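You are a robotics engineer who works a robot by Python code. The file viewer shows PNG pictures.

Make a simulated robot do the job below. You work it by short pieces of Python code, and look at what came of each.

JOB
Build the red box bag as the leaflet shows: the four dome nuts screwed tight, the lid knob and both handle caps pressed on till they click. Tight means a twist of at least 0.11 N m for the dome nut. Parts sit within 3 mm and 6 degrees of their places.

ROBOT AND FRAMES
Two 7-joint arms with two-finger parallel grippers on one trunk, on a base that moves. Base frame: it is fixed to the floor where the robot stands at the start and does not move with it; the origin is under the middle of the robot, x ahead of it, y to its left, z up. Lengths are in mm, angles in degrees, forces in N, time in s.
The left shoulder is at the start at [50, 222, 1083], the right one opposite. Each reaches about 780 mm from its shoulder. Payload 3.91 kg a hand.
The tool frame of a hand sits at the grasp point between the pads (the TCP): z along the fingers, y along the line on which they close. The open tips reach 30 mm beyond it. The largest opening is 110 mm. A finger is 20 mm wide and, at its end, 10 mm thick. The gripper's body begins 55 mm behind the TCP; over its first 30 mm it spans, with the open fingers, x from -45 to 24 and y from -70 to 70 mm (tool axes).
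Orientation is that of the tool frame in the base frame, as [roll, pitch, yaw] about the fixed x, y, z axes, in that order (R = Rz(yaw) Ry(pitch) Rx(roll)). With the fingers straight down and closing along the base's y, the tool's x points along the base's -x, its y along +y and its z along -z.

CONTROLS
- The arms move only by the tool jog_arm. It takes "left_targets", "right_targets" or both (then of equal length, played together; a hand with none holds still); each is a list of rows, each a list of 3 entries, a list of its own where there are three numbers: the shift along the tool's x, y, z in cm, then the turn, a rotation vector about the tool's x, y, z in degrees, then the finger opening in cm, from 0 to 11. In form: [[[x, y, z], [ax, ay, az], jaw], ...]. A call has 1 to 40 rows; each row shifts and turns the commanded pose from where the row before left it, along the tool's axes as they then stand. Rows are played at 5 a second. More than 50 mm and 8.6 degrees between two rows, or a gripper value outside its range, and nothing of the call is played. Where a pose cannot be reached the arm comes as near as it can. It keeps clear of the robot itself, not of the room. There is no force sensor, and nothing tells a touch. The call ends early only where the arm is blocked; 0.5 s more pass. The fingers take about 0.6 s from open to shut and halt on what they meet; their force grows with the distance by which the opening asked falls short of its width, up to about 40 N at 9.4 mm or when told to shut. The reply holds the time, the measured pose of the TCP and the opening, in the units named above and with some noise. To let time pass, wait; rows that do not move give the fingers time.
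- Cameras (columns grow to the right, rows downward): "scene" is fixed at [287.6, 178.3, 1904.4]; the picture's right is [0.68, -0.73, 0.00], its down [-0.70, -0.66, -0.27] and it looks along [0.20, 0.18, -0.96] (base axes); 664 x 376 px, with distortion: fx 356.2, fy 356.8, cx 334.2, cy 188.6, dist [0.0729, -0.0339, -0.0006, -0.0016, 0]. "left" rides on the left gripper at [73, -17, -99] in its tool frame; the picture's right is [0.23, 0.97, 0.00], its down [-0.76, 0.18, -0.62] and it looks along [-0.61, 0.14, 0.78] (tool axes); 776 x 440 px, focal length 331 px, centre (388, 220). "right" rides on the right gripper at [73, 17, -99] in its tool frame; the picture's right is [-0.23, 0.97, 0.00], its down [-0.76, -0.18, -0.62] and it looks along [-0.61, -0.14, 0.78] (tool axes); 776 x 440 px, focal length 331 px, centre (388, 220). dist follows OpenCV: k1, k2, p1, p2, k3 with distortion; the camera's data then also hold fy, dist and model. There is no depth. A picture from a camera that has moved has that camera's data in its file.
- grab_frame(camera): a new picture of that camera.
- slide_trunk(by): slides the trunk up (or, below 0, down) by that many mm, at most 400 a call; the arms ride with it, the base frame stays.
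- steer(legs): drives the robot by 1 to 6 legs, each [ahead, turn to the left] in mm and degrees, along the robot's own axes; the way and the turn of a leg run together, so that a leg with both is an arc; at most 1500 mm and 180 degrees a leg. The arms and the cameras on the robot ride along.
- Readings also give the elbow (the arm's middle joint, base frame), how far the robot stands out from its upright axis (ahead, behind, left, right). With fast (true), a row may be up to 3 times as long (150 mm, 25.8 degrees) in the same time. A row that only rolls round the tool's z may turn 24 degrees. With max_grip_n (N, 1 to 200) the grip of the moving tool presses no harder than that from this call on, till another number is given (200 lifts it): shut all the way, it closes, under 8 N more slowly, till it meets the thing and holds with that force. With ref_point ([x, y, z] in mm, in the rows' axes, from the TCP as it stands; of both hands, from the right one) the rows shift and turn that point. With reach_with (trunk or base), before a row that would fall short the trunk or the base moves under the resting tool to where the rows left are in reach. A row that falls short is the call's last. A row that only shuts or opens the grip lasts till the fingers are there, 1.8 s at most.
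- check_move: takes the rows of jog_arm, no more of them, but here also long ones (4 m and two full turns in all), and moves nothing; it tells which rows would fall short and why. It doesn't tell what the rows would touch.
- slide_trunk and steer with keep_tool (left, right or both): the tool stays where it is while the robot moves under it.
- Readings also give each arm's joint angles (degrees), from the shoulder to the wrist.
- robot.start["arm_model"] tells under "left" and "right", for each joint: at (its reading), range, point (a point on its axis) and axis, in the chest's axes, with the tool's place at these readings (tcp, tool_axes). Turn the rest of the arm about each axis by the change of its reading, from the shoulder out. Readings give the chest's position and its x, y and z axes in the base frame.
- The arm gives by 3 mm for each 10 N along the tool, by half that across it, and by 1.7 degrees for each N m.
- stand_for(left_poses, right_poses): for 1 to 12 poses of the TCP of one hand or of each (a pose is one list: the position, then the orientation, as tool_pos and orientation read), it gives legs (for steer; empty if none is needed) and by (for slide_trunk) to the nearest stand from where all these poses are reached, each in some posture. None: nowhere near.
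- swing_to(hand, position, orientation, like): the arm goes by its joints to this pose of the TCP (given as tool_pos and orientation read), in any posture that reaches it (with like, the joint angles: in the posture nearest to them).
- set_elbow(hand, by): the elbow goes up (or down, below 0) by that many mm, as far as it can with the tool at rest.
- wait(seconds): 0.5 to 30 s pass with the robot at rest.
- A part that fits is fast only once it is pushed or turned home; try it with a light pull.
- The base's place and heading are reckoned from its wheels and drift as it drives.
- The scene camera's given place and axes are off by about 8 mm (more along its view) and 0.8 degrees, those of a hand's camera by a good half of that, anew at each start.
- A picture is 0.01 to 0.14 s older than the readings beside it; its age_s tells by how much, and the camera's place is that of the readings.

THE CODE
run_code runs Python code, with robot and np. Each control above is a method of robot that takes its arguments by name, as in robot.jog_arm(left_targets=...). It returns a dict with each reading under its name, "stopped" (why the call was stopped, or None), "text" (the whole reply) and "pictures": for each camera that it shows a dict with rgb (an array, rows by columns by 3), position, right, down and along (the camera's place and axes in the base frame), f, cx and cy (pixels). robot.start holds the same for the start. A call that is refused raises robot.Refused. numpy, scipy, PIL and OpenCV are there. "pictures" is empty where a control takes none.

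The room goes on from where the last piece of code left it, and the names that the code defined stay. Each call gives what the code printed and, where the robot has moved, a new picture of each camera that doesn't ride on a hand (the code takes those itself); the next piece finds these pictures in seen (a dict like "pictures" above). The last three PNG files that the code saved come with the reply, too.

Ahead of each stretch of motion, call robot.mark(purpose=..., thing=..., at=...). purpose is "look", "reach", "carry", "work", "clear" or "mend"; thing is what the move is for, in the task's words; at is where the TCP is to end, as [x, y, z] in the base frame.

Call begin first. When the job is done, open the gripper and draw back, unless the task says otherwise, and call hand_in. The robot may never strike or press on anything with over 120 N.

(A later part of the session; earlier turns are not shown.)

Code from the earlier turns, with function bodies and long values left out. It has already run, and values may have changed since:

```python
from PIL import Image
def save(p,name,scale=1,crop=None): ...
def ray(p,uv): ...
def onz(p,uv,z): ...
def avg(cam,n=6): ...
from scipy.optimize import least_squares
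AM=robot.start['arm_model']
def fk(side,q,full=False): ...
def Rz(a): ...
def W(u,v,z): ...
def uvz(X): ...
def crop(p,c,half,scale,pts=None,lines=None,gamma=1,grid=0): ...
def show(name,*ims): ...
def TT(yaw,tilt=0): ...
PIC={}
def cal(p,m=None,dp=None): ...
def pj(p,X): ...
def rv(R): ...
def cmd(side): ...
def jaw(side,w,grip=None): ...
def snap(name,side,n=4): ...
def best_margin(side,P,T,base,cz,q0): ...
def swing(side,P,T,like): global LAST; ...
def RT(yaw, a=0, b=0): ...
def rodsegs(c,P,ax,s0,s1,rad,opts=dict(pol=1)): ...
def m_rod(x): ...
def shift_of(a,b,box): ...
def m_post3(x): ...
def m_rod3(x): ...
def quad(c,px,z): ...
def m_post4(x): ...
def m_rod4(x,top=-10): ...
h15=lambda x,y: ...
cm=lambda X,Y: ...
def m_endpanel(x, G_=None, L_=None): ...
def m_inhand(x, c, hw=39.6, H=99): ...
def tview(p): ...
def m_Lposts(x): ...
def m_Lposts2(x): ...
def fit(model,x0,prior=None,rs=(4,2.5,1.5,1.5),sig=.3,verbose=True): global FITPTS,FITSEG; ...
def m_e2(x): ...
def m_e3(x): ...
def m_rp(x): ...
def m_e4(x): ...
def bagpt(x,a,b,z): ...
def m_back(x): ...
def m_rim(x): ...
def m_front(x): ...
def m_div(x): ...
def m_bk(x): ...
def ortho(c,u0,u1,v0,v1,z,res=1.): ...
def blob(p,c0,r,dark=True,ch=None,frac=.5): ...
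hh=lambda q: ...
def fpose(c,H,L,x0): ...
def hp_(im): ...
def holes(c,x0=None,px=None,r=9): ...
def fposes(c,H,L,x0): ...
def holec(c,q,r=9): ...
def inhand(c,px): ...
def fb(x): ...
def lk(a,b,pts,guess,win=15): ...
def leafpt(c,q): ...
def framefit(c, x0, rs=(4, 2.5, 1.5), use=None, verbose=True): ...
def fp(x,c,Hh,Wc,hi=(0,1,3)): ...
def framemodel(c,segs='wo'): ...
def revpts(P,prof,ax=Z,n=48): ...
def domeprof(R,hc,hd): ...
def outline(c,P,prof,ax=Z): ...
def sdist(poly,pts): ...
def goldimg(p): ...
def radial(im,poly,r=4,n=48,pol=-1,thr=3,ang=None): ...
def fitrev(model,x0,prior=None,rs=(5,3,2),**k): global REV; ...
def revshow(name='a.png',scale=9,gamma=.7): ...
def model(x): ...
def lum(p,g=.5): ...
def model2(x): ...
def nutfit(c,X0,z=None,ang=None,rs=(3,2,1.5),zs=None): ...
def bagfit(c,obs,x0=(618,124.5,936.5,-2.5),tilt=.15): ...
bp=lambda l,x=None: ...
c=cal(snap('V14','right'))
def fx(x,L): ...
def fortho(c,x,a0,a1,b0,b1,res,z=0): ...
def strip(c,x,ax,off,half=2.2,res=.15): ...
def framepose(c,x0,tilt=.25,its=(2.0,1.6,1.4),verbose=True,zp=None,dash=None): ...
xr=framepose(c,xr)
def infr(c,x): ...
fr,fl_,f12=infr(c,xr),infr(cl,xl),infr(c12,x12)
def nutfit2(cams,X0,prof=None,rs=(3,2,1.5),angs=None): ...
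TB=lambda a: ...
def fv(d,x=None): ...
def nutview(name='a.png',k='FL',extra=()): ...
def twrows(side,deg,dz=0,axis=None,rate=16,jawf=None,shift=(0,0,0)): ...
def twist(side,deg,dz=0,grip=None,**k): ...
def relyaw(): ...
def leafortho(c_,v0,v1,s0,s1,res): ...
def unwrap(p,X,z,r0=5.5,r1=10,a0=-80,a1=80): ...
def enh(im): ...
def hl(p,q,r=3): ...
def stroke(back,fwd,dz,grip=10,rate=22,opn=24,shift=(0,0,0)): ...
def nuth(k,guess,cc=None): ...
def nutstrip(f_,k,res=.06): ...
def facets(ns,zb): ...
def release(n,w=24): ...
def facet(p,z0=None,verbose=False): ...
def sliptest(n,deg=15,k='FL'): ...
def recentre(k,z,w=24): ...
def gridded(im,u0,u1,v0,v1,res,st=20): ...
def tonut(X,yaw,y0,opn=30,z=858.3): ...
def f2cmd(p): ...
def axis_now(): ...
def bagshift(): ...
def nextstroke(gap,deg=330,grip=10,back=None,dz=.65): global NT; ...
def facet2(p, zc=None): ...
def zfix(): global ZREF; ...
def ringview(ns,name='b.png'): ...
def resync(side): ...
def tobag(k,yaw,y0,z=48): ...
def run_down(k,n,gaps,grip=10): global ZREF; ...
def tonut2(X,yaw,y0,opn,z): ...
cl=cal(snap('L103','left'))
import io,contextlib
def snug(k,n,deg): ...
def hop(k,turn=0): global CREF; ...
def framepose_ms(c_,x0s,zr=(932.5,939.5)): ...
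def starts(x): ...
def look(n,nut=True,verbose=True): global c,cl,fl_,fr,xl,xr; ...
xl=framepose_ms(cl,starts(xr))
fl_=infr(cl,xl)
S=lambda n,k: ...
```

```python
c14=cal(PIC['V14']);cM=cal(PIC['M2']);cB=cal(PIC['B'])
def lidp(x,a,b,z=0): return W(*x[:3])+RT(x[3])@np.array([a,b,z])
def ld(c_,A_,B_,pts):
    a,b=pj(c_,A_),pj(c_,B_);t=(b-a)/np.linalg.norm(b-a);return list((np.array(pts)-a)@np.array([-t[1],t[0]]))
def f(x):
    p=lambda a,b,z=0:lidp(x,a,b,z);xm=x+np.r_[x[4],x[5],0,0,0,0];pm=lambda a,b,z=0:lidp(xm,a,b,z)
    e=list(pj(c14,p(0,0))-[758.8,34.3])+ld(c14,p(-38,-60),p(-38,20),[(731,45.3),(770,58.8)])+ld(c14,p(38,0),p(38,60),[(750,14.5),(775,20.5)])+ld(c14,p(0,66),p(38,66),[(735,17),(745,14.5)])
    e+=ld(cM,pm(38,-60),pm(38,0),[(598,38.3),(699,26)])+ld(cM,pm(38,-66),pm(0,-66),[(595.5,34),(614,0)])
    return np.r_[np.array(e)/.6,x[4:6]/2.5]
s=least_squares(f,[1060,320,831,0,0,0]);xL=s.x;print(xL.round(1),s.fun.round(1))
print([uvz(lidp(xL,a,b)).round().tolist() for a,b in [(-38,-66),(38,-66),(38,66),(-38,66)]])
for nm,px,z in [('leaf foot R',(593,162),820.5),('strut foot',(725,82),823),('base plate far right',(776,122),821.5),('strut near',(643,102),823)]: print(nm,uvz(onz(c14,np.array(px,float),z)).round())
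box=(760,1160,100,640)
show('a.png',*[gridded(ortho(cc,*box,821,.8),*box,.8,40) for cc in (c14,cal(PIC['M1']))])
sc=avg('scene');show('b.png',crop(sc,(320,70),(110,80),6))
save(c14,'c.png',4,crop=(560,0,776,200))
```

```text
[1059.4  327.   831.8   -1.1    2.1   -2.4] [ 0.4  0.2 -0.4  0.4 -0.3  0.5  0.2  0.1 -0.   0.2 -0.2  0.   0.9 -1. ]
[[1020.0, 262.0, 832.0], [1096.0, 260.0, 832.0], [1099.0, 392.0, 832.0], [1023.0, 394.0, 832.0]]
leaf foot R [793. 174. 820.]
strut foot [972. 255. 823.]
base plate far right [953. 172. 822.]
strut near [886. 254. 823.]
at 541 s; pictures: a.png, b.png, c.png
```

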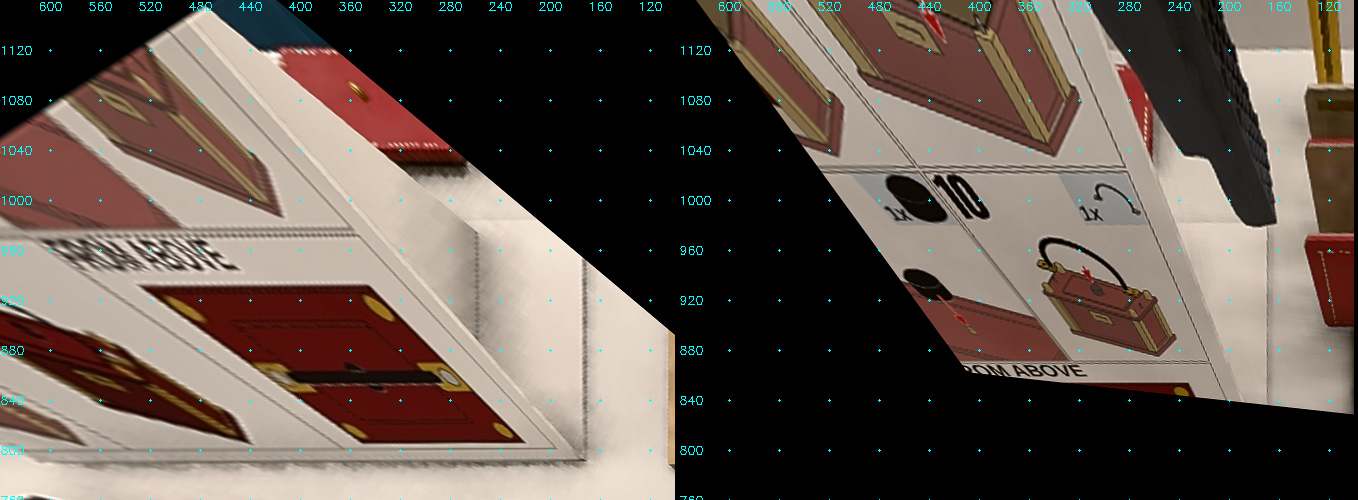

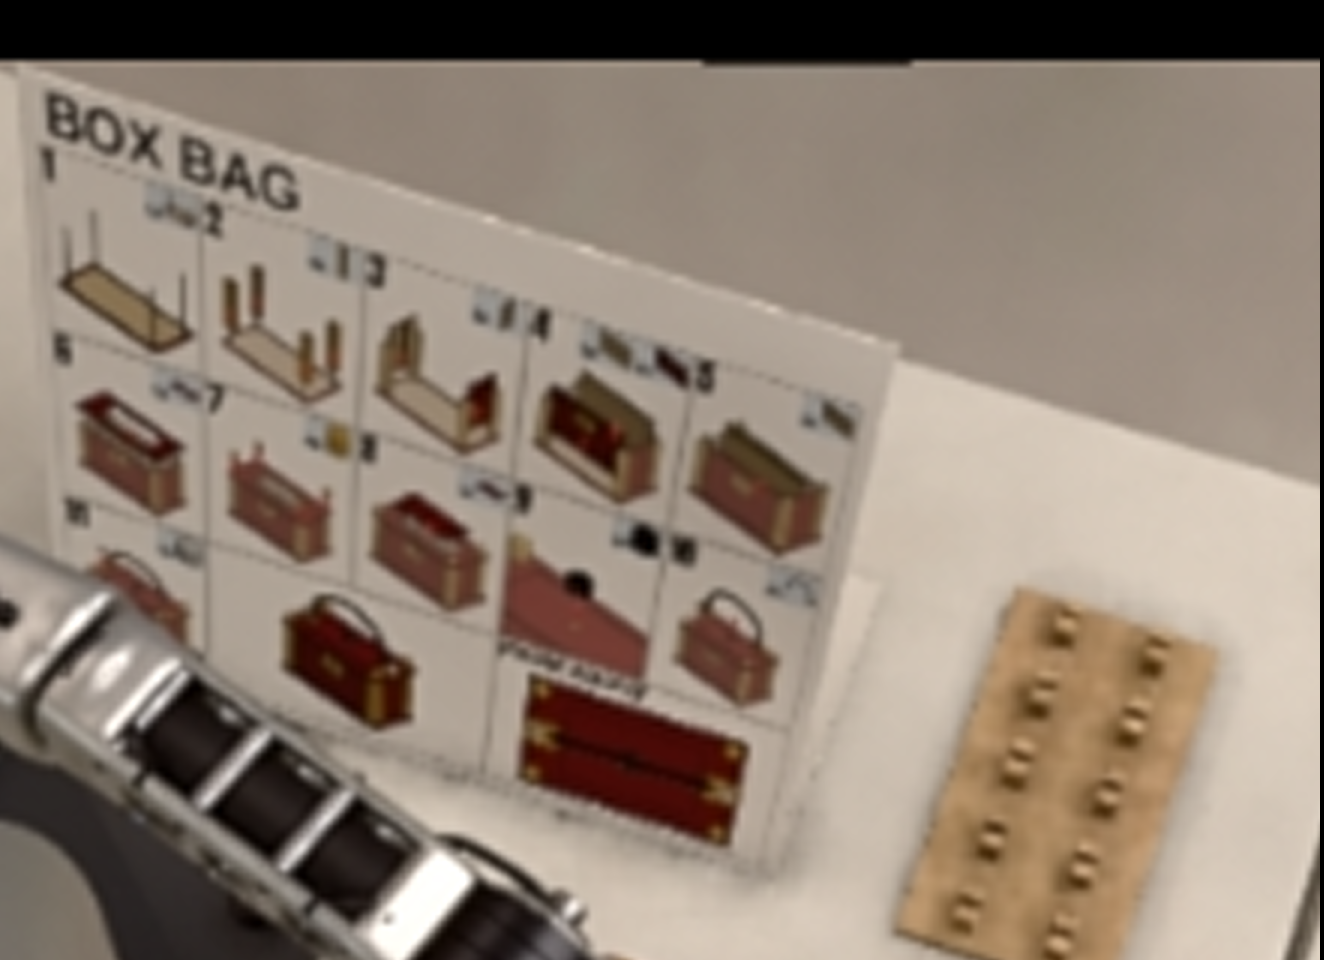

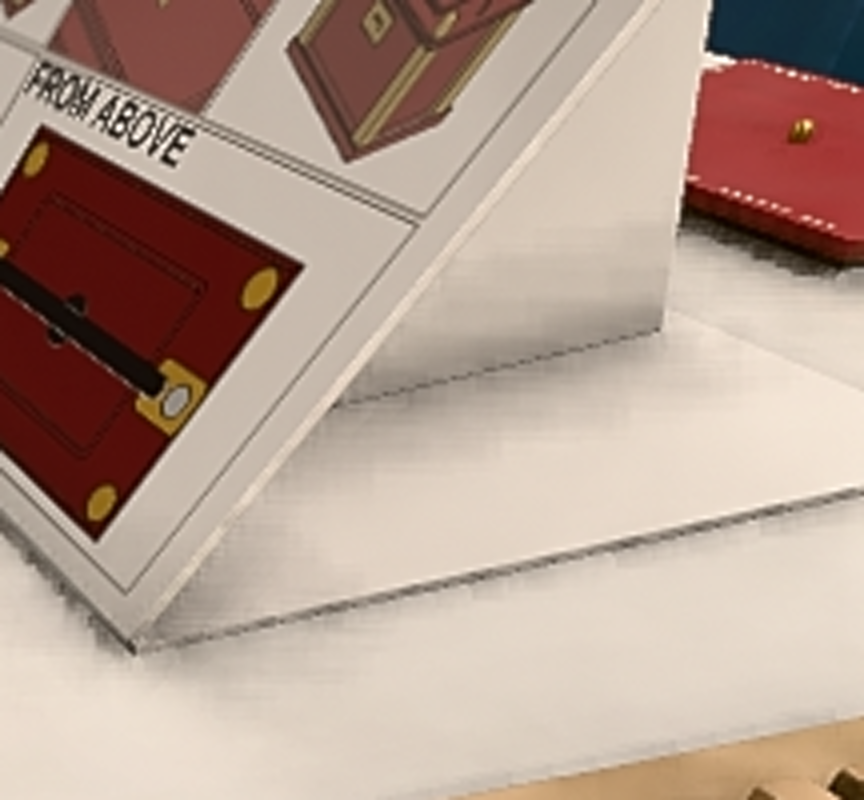

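```python
import inspect
look(130)
sc=avg('scene')
save(sc,'a.png',2)
save(c,'b.png',1.5);save(cl,'c.png',1.5)
print(LAST['text'])
```

```text
frame [618.79 125.88 937.86  -2.95   0.3    0.06] n 84 81 mad 0.04 0.11
frame [617.15 124.23 935.95  -3.35  -0.02  -0.04] n 35 34 mad 0.03 0.22
R tip [  0.42 -94.29  -0.24] L tcp [-45.29  88.1   33.96] axis [0.09 0.1 ]
clock: 540.5
left_tool_pos: [438.6, 431.7, 968.8]
left_orientation: [-179.8, 0.1, -66.4]
left_gripper_width: 26.4
left_joint angles: [92.5, 24.9, -92.7, 123.1, 90.8, -87.5, -162.8]
left_elbow: [389.7, 716.9, 1172.9]
right_tool_pos: [557.4, 251.8, 947.1]
right_orientation: [-179.7, -84.9, 111.1]
right_gripper_width: 0.0
right_joint angles: [53.1, 64.3, -79.9, 96.0, -13.5, 63.3, -111.3]
right_elbow: [433.4, -109.1, 1075.5]
left joints allow a turn about the tool's z of: [0.0, -330.0]
trunk travel left (down, up): [-400.0, 82.0]
robot x, y, heading: [148.8, 316.5, 14.2]
stands out: [449.0, 293.0, 384.0, 546.0]
chest position: [151.2, 316.3, 1161.8]
chest axes: [[0.9686, 0.2486, 0.0001], [-0.2486, 0.9686, 0.0], [-0.0001, 0.0, 1.0]]
at 541 s; pictures: a.png, b.png, c.png
```

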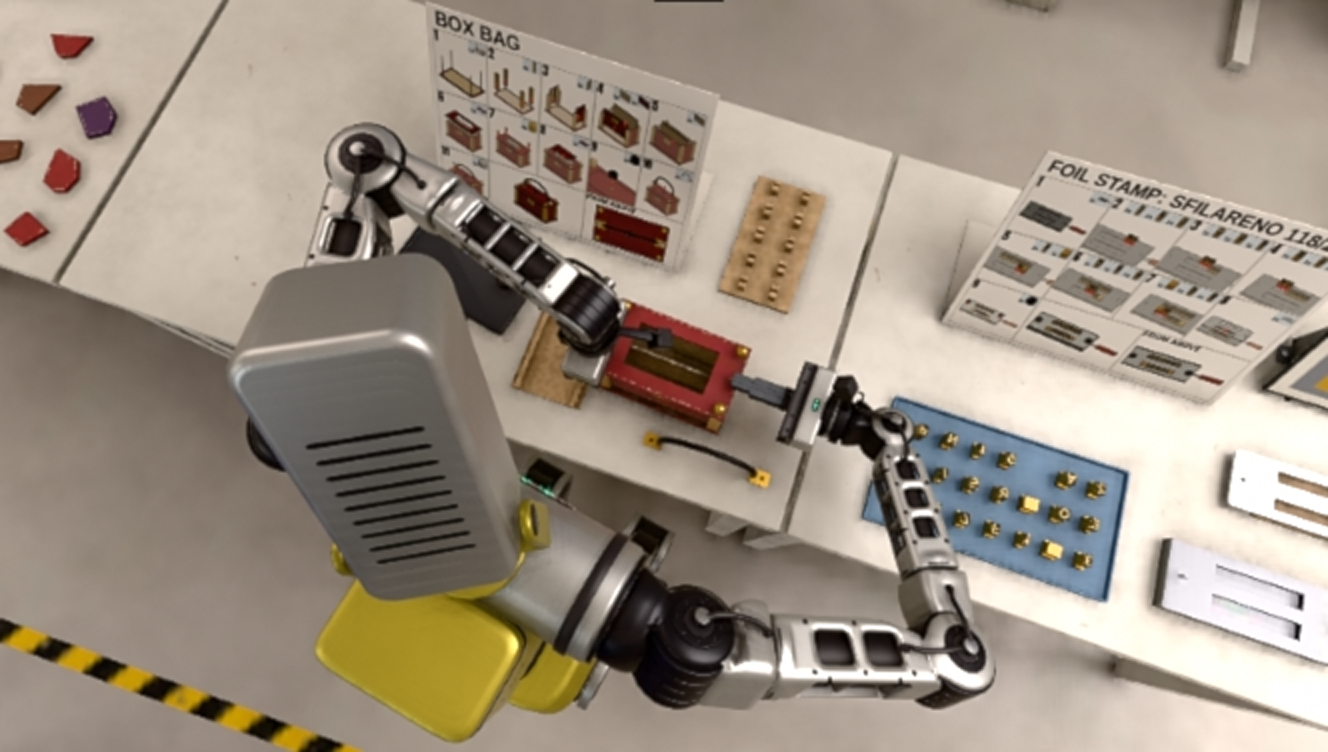

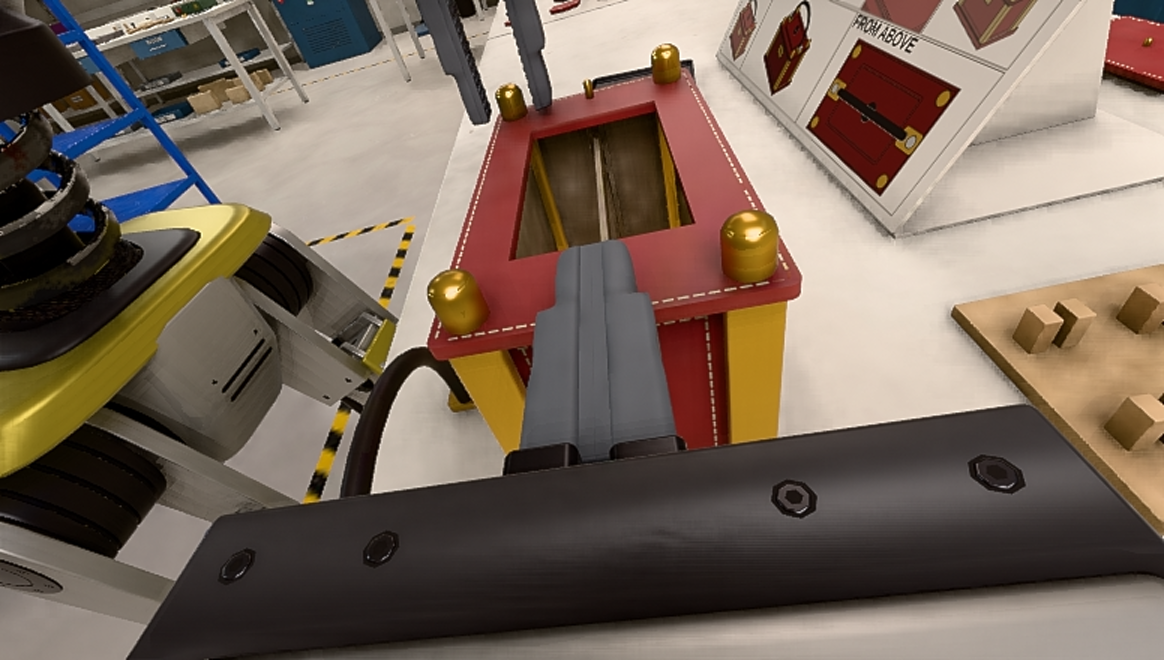

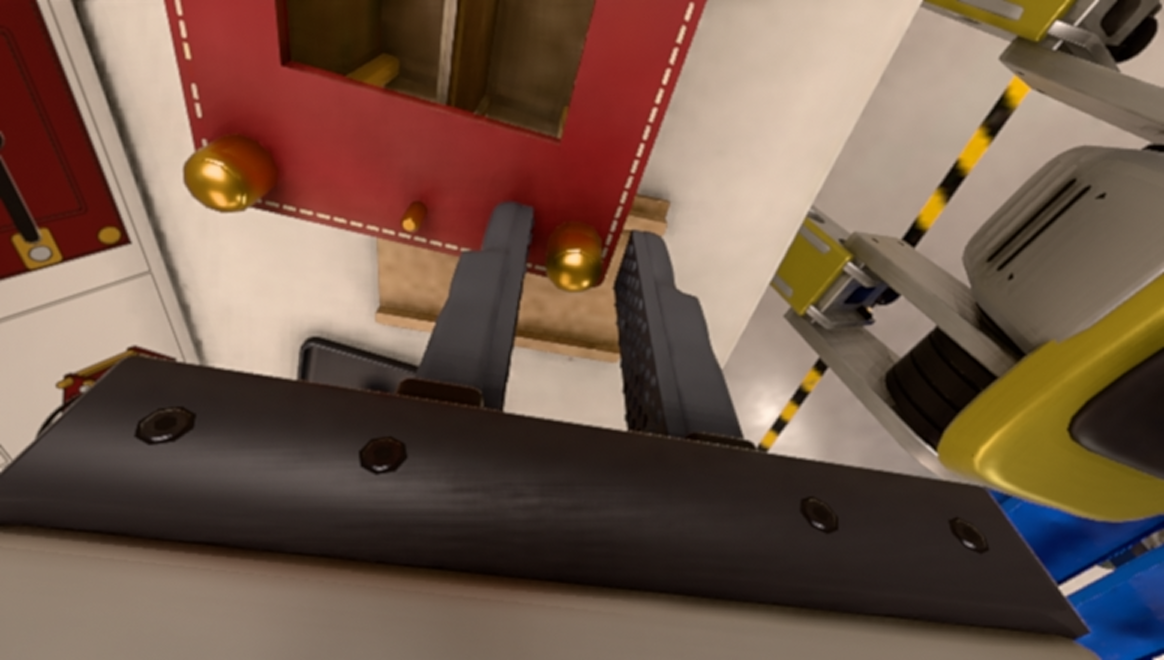

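```python
ims=[]
for n in ['V14','M2','B','R1']:
    ims.append(PIC[n]['rgb'])
Image.fromarray(np.vstack([np.hstack(ims[:2]),np.hstack(ims[2:])])).save('a.png')
ims=[PIC[n]['rgb'] for n in ['L0','R0','L1','L50']]
Image.fromarray(np.vstack([np.hstack(ims[:2]),np.hstack(ims[2:])])).save('b.png')
print(xL)
```

```text
[1059.4   326.98  831.83   -1.09    2.15   -2.38]
at 541 s; pictures: a.png, b.png
```

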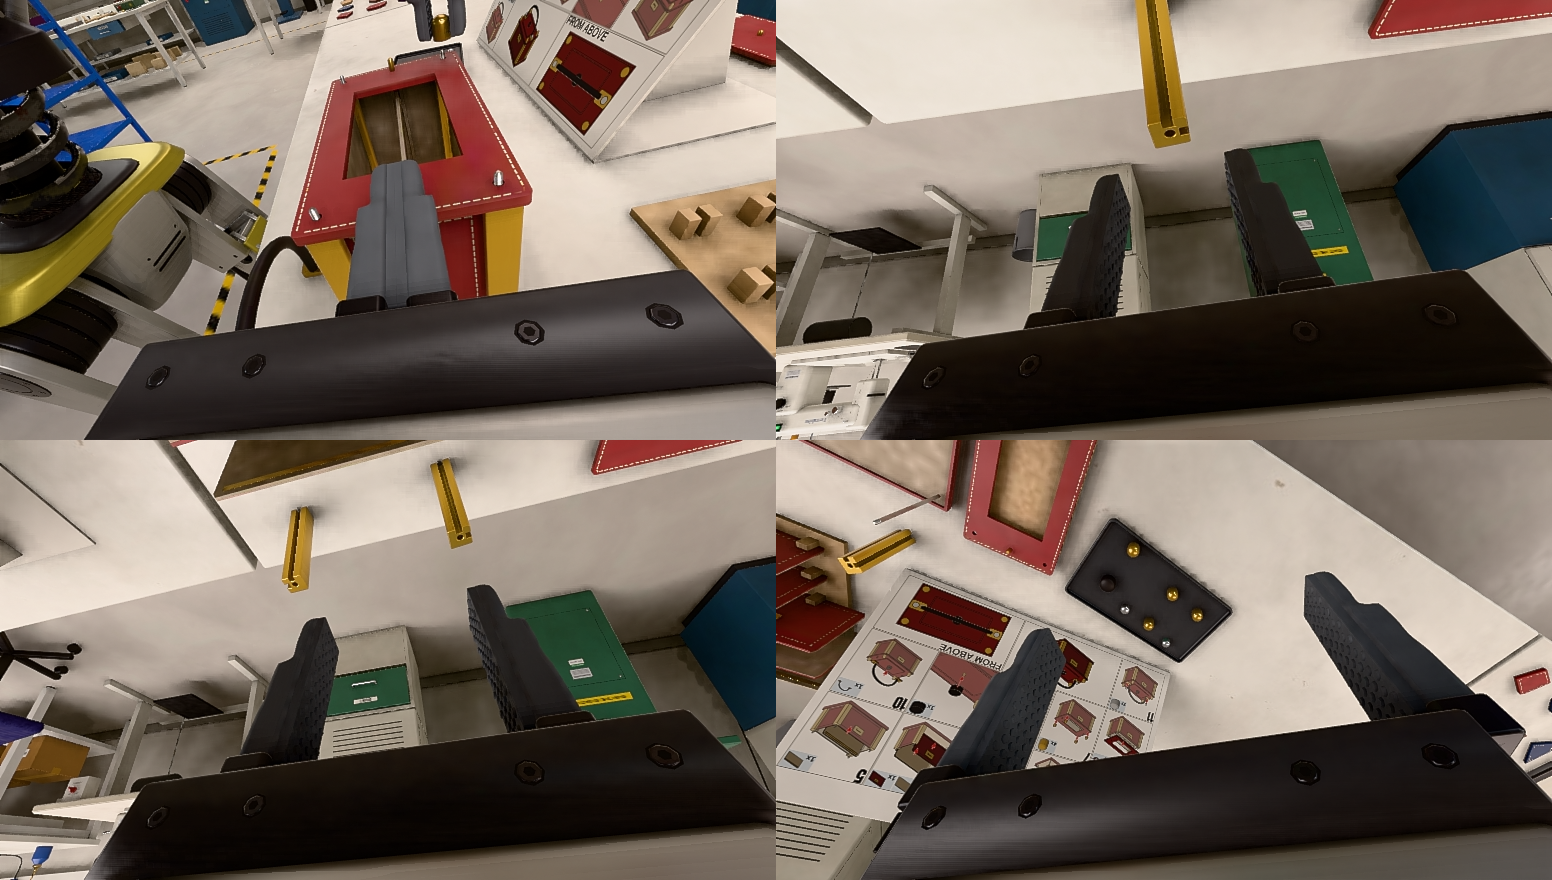

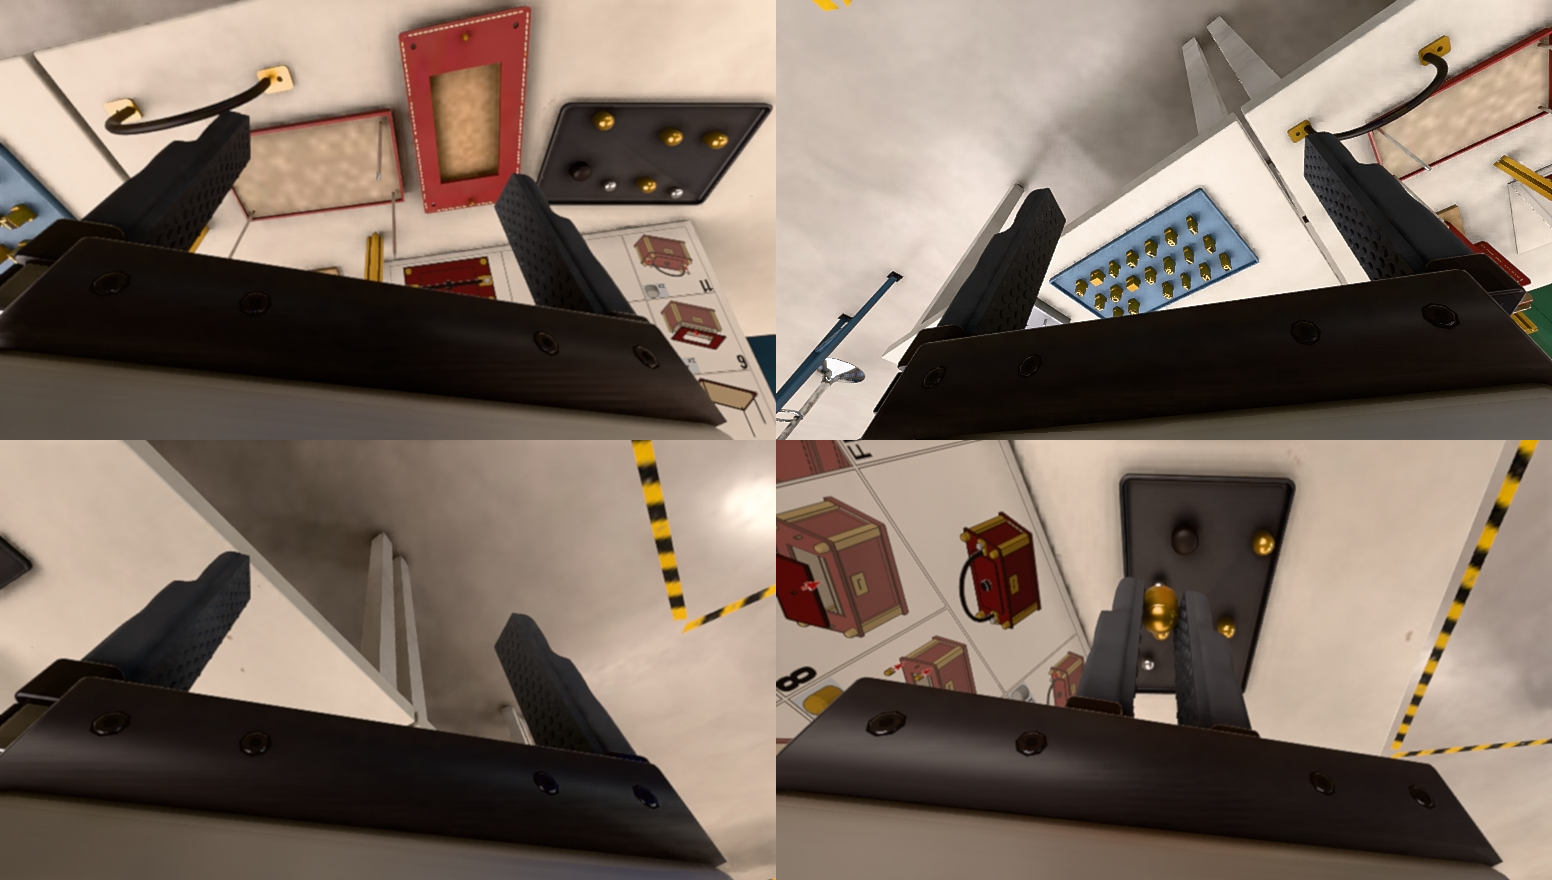

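```python
q=np.array(LAST['right_joint angles']);ch=np.array(LAST['chest position']);Rc=np.array(LAST['chest axes']).T
P,T,pts=fk('right',q,True)
print(uvz(pts@Rc.T+ch).round(),uvz(Rc@P+ch))
print(np.array(AM['right']['point']),np.array(AM['right']['axis']))
# max reach
best_=0
for q4 in range(2,30,2):
    qq=q.copy();qq[3]=q4;p=fk('right',qq,True)[2];print(q4,np.linalg.norm(p[5]-p[1]).round(1),end='; ')
print()
# trunk silhouette from V130
B0=W(265.5,227.7,0)
for px in [(98,85),(120,215),(85,160),(265,225),(190,240)]:
    v=ray(c,np.array(px)/1.5);o=c['position'];v2=v[:2]/np.linalg.norm(v[:2]);t=(B0-o)[:2]@v2
    X=o+v*t/np.linalg.norm(v[:2]);print(px,uvz(X).round(),np.linalg.norm((X-B0)[:2]).round())
show('a.png',crop(c,(690,70),(86,70),6))
show('b.png',crop(sc,(240,290),(140,86),4))
```

```text
[[ 290.   63. 1162.]
 [ 279.   -1. 1162.]
 [ 296.  -86. 1139.]
 [ 353. -277. 1076.]
 [ 437. -260. 1037.]
 [ 603. -186.  966.]
 [ 606. -131.  961.]] [612.16   2.95 949.48]
[[  50.  -157.8    0. ]
 [  50.  -222.2    0. ]
 [ 127.7 -237.    41.5]
 [ 308.3 -253.   145.9]
 [ 330.7 -174.8  193.6]
 [ 341.3    2.1  276.9]
 [ 341.3    2.1  221.9]] [[ 0.   -1.    0.  ]
 [ 0.47  0.   -0.88]
 [ 0.87 -0.17  0.46]
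 [-0.49 -0.35  0.8 ]
 [ 0.05  0.9   0.43]
 [-1.    0.06  0.  ]
 [-0.    0.   -1.  ]]
2 586.2; 4 586.6; 6 586.8; 8 586.9; 10 586.8; 12 586.5; 14 586.1; 16 585.4; 18 584.6; 20 583.6; 22 582.4; 24 581.1; 26 579.5; 28 577.8; 
(98, 85) [ 318.  272. 1004.] 69.0
(120, 215) [284. 246. 932.] 26.0
(85, 160) [290. 251. 969.] 34.0
(265, 225) [344. 286. 883.] 98.0
(190, 240) [301. 261. 897.] 49.0
at 541 s; pictures: a.png, b.png
```

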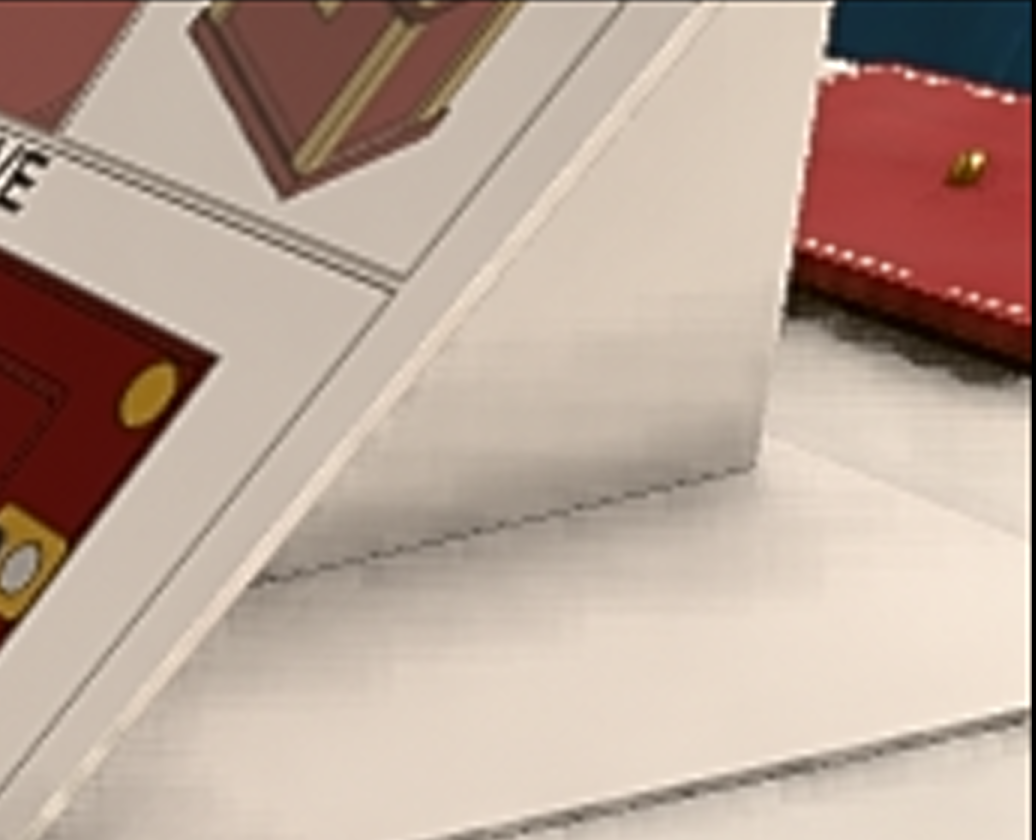

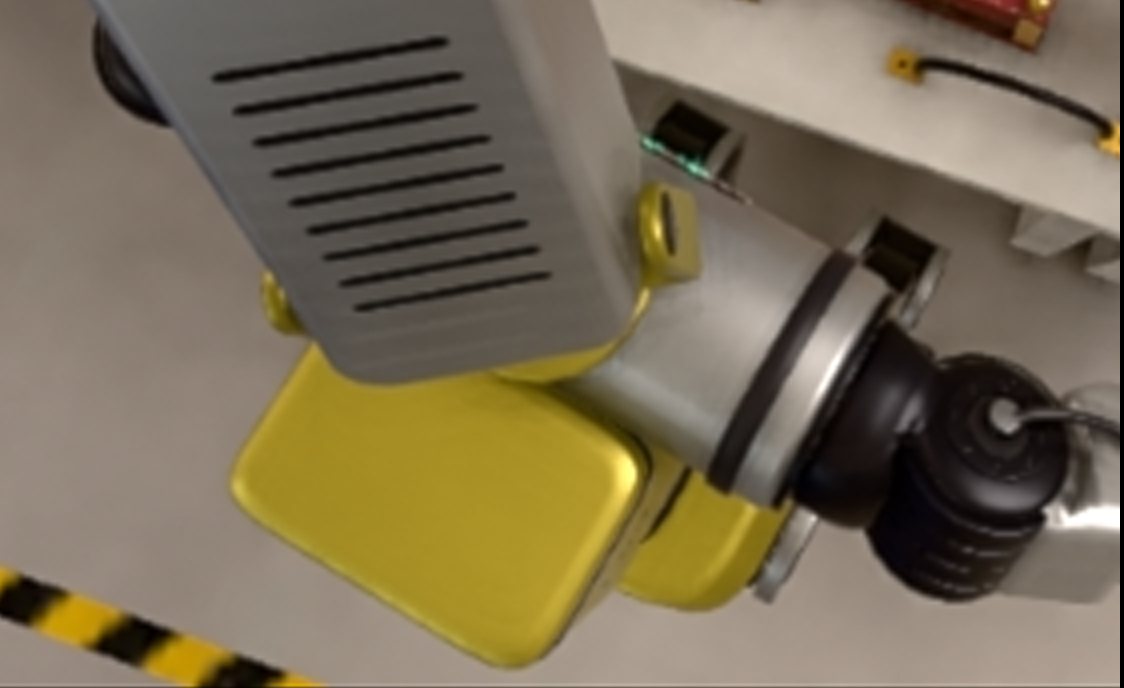

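```python
def s4(x,y): return (100+x/4,204+y/4)
for nm,px,z in [('caster L',s4(690,105),60),('caster R',s4(890,220),60),('caster R out',s4(945,255),60),('leg',s4(1020,240),0),('leg b',s4(1055,252),0),('fender',s4(720,600),800),('wheel',s4(770,600),150),('pack',s4(235,485),1250),('pack',s4(515,665),1250)]:
    X=onz(sc,px,z);d=uvz(X)[:2]-[265.5,227.7];print(nm,uvz(X).round(),np.linalg.norm(d).round(),(np.degrees(np.arctan2(d[1],d[0]))+10).round())
def k6(x,y): return (690-86+x/6,y/6)
print('strut',[uvz(onz(c,k6(*p),824.5)).round() for p in [(255,582),(757,465)]])
for p in [(790,240),(830,10)]:
    v=uvz(ray(c,k6(*p)));o=uvz(c['position']);print((o+v*(255-o[1])/v[1]).round())
print('stud',uvz(onz(c,k6(958,178),831.8)).round(1),[pj(c,W(1059.4,327,z)).round(1) for z in (831.8,837,841.3)],k6(958,178),k6(975,152))
```

```text
caster L [504. 440.  60.] 320.0 52.0
caster R [449. 146.  60.] 201.0 -14.0
caster R out [431.  66.  60.] 231.0 -34.0
leg [484. -20.   0.] 330.0 -39.0
leg b [484. -68.   0.] 367.0 -44.0
fender [120. 132. 800.] 174.0 -137.0
wheel [ 10. 130. 150.] 273.0 -149.0
pack [ 185.  306. 1250.] 112.0 146.0
pack [ 159.  167. 1250.] 122.0 -140.0
strut [array([889., 257., 824.]), array([974., 257., 824.])]
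[960. 255. 866.]
[950. 255. 901.]
stud [1066.7  334.1  831.8] [array([762.3,  32.8]), array([764.7,  28. ]), array([766.6,  23.9])] (763.6666666666666, 29.666666666666668) (766.5, 25.333333333333332)
at 541 s; pictures: none, as the robot has not moved
```

```python
from scipy.spatial import cKDTree
def obst():
    o={}
    s,v=np.meshgrid(np.arange(0,315,5),np.arange(174,600,5));o['leaf']=np.stack([792+s*.5,v,821+s*.866],-1).reshape(-1,3)
    pts=[(u,255,z) for z in range(824,1030,4) for u in np.arange(792+(z-821)*.577,975-(z-824)*.31,4)];o['strut']=np.array(pts)
    a,b=np.meshgrid(np.arange(-57,58,6),np.arange(-102,103,6));o['bag']=np.stack([619+a,126+b,a*0+955],-1).reshape(-1,3)
    o['handle']=np.array([(510,v,930) for v in range(-40,130,5)])
    a,b=np.meshgrid(np.arange(790,1011,10),np.arange(-15,101,10));o['rack']=np.stack([a,b,a*0+848],-1).reshape(-1,3)
    s,v=np.meshgrid(np.arange(0,315,5),np.arange(-600,-200,5));o['leaf2']=np.stack([800+s*.5,v,821+s*.866],-1).reshape(-1,3)
    return {k:cKDTree(p) for k,p in o.items()}
OB=obst()
def bodypts(side,P,T,w=95):
    g=np.array([(x,y,z) for x in (-24,0,24) for y in np.linspace(-70,70,9) for z in (-55,-70,-85)]+[(x,y,z) for x in (-45,) for y in (-30,0,30) for z in (-55,-85)]+[(x,y+(14 if side=='right' else -14),z) for x in (60,88) for y in (-14,14) for z in (-108,-84)]+[(x,s*(w/2+t),z) for x in (-10,10) for s in (-1,1) for t in (0,12) for z in (-40,-10,30)],float)
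    return uvz(P+g@T.T)
def clear(side,q,base,cz,w=95):
    Rc=Rz(base[2]+24.2);ch=W(base[0],base[1],cz);P,T,p=fk(side,q,True);P=Rc@P+ch;T=Rc@T;p=uvz(p@Rc.T+ch)
    wr=uvz(P-190*T[:,2]);out={}
    caps=[('up',p[1],p[3],48),('fore',p[3],wr,38),('wrist',wr,uvz(P-90*T[:,2]),45)]
    for nm,a,b,r in caps:
        S_=a+(b-a)*np.linspace(0,1,20)[:,None]
        for k,t in OB.items(): out[nm+'-'+k]=t.query(S_)[0].min()-r
        m=S_[:,0]>430
        if m.any(): out[nm+'-table']=S_[m,2].min()-r-821
    B=bodypts(side,P,T,w)
    for k,t in OB.items(): out['hand-'+k]=t.query(B)[0].min()
    return [(k,round(v)) for k,v in sorted(out.items(),key=lambda a:a[1])[:4]]
def lidgrip(th,t,off,yl=-1.1):
    T=TT(-90+yl-th,-t);C=W(1059.4,327,0)+RT(yl)@np.array([0,off,822.5])
    return C-T@np.array([-8,0,28]),T
q0=np.array([90,30,-90,30,0,70,-100.])
for hd in (40,50,57):
  for th in (0,6,12):
    for t,off in ((60,0),(60,-30),(50,-30)):
        P,T=lidgrip(th,t,off);cz=1075
        res=best_margin('right',P,T,(265.5,227.7,hd),cz,q0)
        sh=W(265.5,227.7,cz)+Rz(hd+24.2)@np.array([52,-222,0])
        d=np.linalg.norm(P-190*T[:,2]-sh)
        if d<588: print(hd,th,t,off,round(d),res,clear('right',np.array(res[0]),(265.5,227.7,hd),cz))
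```

```text
40 12 60 -30 586 ([74, 40, -102, 9, -6, 65, -94], 7, 4, np.float64(0.2), [737, 101, 1007]) [('hand-strut', 14), ('up-bag', 15), ('wrist-table', 18), ('fore-leaf', 24)]
40 12 50 -30 586 ([79, 38, -109, 8, -14, 65, -85], 6, 4, np.float64(0.4), [739, 113, 1022]) [('fore-leaf', 7), ('hand-strut', 18), ('up-bag', 29), ('wrist-table', 40)]
50 6 60 0 584 ([72, 54, -99, 16, -6, 67, -96], 14, 4, np.float64(0.0), [760, 113, 1014]) [('fore-leaf', 8), ('hand-strut', 15), ('wrist-table', 22), ('up-bag', 26)]
50 6 60 -30 583 ([71, 58, -99, 18, -5, 69, -98], 16, 4, np.float64(0.0), [759, 93, 1016]) [('wrist-table', 21), ('up-bag', 28), ('hand-strut', 28), ('fore-leaf', 34)]
50 6 50 -30 580 ([80, 59, -108, 24, -15, 65, -90], 22, 4, np.float64(0.0), [762, 92, 1038]) [('fore-leaf', 21), ('hand-strut', 28), ('wrist-table', 41), ('up-bag', 46)]
50 12 60 0 566 ([76, 64, -103, 38, -5, 51, -93], 36, 4, np.float64(0.0), [758, 66, 1034]) [('hand-strut', 7), ('wrist-table', 25), ('fore-leaf', 26), ('wrist-strut', 38)]
50 12 60 -30 565 ([75, 67, -103, 39, -4, 53, -95], 37, 4, np.float64(0.0), [754, 49, 1036]) [('hand-strut', 14), ('wrist-table', 22), ('up-bag', 43), ('wrist-strut', 46)]
50 12 50 -30 563 ([84, 66, -111, 39, -17, 52, -83], 36, 3, np.float64(0.0), [758, 59, 1054]) [('hand-strut', 23), ('fore-leaf', 34), ('wrist-table', 40), ('wrist-strut', 54)]
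57 0 50 -30 586 ([73, 63, -101, 12, -14, 77, -97], 10, 4, np.float64(0.0), [773, 132, 1026]) [('fore-leaf', 5), ('hand-strut', 37), ('up-bag', 39), ('wrist-table', 41)]
57 6 60 0 573 ([71, 71, -101, 32, -1, 61, -98], 30, 4, np.float64(0.0), [769, 92, 1033]) [('hand-strut', 17), ('fore-leaf', 23), ('wrist-table', 26), ('up-bag', 43)]
57 6 60 -30 574 ([69, 73, -101, 31, 0, 64, -100], 29, 4, np.float64(0.0), [766, 78, 1034]) [('wrist-table', 23), ('hand-strut', 29), ('fore-leaf', 41), ('up-bag', 43)]
57 6 50 -30 569 ([80, 74, -108, 35, -15, 61, -90], 33, 4, np.float64(0.0), [768, 79, 1051]) [('fore-leaf', 31), ('hand-strut', 31), ('wrist-table', 40), ('up-bag', 56)]
57 12 60 0 555 ([74, 77, -104, 45, -1, 49, -96], 43, 3, np.float64(0.0), [763, 63, 1046]) [('hand-strut', 11), ('wrist-table', 24), ('fore-leaf', 32), ('wrist-strut', 42)]
57 12 60 -30 555 ([84, 79, -121, 45, 8, 52, -101], 26, 3, np.float64(0.0), [761, 54, 1057]) [('hand-strut', 22), ('wrist-table', 23), ('wrist-rack', 43), ('fore-leaf', 51)]
57 12 50 -30 553 ([82, 79, -108, 47, -19, 51, -83], 39, 3, np.float64(0.0), [761, 54, 1059]) [('hand-strut', 17), ('fore-leaf', 33), ('wrist-table', 37), ('wrist-strut', 48)]
at 541 s; pictures: none, as the robot has not moved
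```

```python
cand=[]
for k,p in PIC.items():
    if k[0]=='L' and k[1:].isdigit() and int(k[1:])>=47:
        X=W(300,150,750);d=X-p['position']
        if d@p['along']>0:
            q_=pj(p,X)
            if 0<q_[0]<776 and 0<q_[1]<260: cand.append((k,q_.round().tolist(),uvz(p['position']).round().tolist()))
print(cand)
show('a.png',crop(c,(150,220),(150,150),3.5,grid=20,gamma=.8))
```

```text
[('L54', [65.0, 165.0], [676.0, 287.0, 1072.0]), ('L55', [676.0, 200.0], [707.0, 149.0, 1071.0]), ('L56', [678.0, 198.0], [707.0, 149.0, 1071.0]), ('L57', [675.0, 198.0], [707.0, 151.0, 1073.0]), ('L59', [703.0, 176.0], [702.0, 147.0, 1071.0]), ('L60', [701.0, 178.0], [702.0, 145.0, 1070.0]), ('L61', [701.0, 176.0], [701.0, 146.0, 1073.0]), ('L62', [699.0, 176.0], [703.0, 146.0, 1073.0]), ('L63', [601.0, 252.0], [724.0, 164.0, 1071.0]), ('L64', [670.0, 202.0], [709.0, 150.0, 1072.0]), ('L65', [671.0, 203.0], [710.0, 150.0, 1071.0]), ('L68', [56.0, 162.0], [673.0, 287.0, 1070.0]), ('L69', [131.0, 223.0], [692.0, 281.0, 1070.0]), ('L70', [134.0, 226.0], [693.0, 282.0, 1070.0]), ('L73', [624.0, 240.0], [720.0, 158.0, 1069.0]), ('L74', [625.0, 238.0], [720.0, 159.0, 1070.0]), ('L78', [713.0, 48.0], [591.0, 143.0, 1070.0]), ('L79', [715.0, 43.0], [590.0, 145.0, 1072.0]), ('L80', [714.0, 46.0], [590.0, 143.0, 1071.0]), ('L81', [708.0, 48.0], [591.0, 144.0, 1073.0]), ('L82', [712.0, 48.0], [591.0, 143.0, 1071.0]), ('L83', [712.0, 49.0], [591.0, 143.0, 1072.0]), ('L84', [650.0, 141.0], [614.0, 151.0, 1074.0]), ('L85', [701.0, 68.0], [595.0, 144.0, 1072.0]), ('L86', [701.0, 67.0], [595.0, 145.0, 1072.0]), ('L87', [613.0, 186.0], [625.0, 158.0, 1069.0]), ('L88', [665.0, 127.0], [609.0, 149.0, 1069.0]), ('L89', [665.0, 127.0], [609.0, 149.0, 1069.0]), ('L91', [725.0, 145.0], [653.0, -40.0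, 1084.0]), ('L92', [731.0, 149.0], [650.0, -39.0, 1074.0]), ('L104', [701.0, 60.0], [539.0, -31.0, 1083.0]), ('L105', [704.0, 58.0], [539.0, -28.0, 1079.0]), ('L106', [710.0, 61.0], [540.0, -30.0, 1075.0]), ('L107', [590.0, 206.0], [583.0, -35.0, 1073.0]), ('L108', [589.0, 207.0], [581.0, -35.0, 1073.0]), ('L109', [587.0, 208.0], [582.0, -37.0, 1072.0]), ('L110', [585.0, 206.0], [582.0, -37.0, 1073.0]), ('L111', [590.0, 208.0], [583.0, -35.0, 1070.0]), ('L112', [588.0, 208.0], [582.0, -36.0, 1069.0]), ('L113', [529.0, 243.0], [602.0, -31.0, 1071.0]), ('L114', [582.0, 211.0], [584.0, -37.0, 1071.0]), ('L115', [584.0, 212.0], [584.0, -36.0, 1069.0]), ('L116', [584.0, 212.0], [584.0, -36.0, 1069.0]), ('L117', [584.0, 212.0], [584.0, -36.0, 1069.0]), ('L118', [725.0, 35.0], [532.0, -29.0, 1070.0]), ('L125', [693.0, 188.0], [703.0, 147.0, 1069.0]), ('L126', [692.0, 186.0], [703.0, 147.0, 1069.0]), ('L127', [145.0, 165.0], [586.0, 289.0, 1068.0]), ('L128', [709.0, 58.0], [593.0, 141.0, 1070.0]), ('L129', [709.0, 58.0], [593.0, 141.0, 1070.0]), ('L130', [709.0, 58.0], [593.0, 141.0, 1070.0])]
at 541 s; pictures: a.png
```

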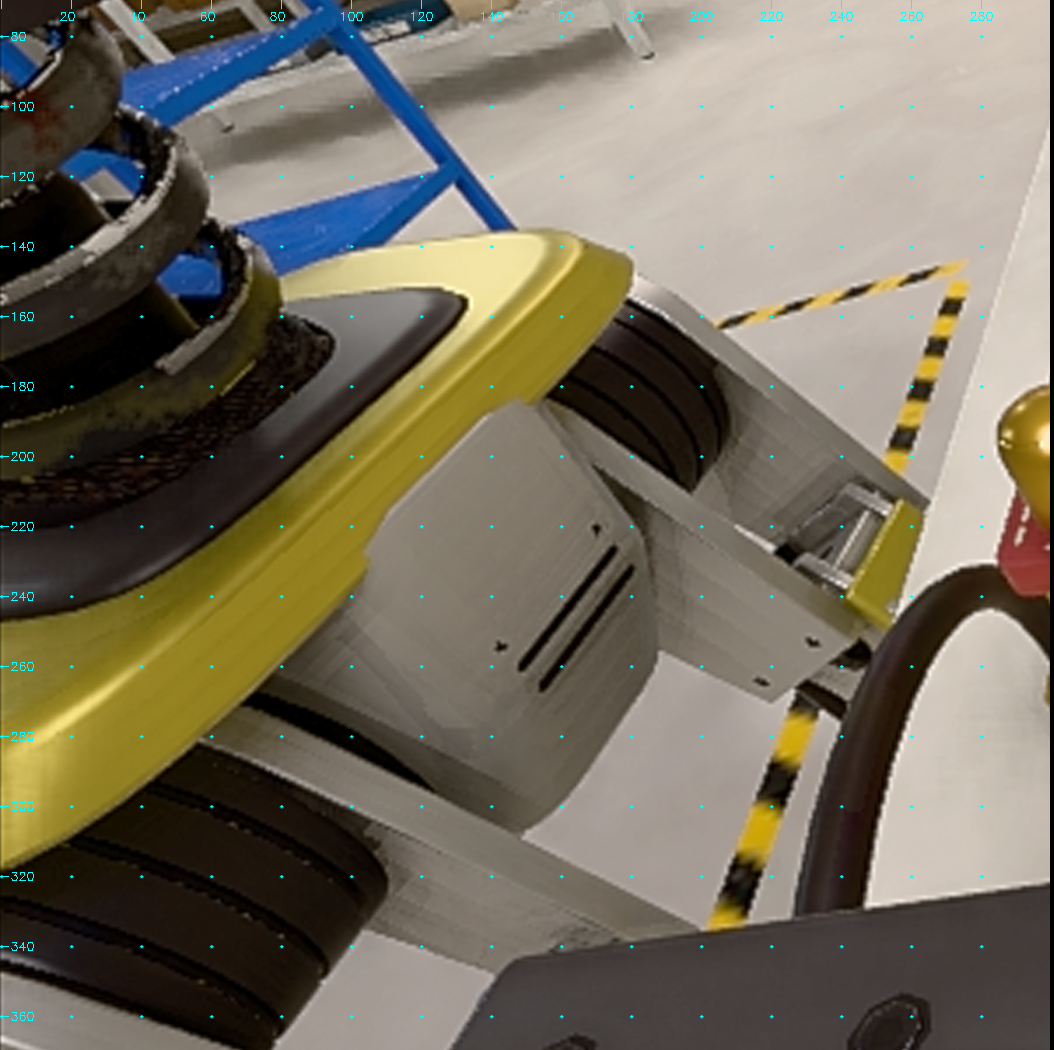

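```python
show('a.png',crop(PIC['L113'],(560,170),(216,170),3,grid=20,gamma=.8))
show('b.png',crop(PIC['L87'],(590,150),(186,150),3,grid=20,gamma=.8))
show('c.png',crop(PIC['L127'],(186,150),(186,150),3,grid=20,gamma=.8))
```

```text
at 541 s; pictures: a.png, b.png, c.png
```

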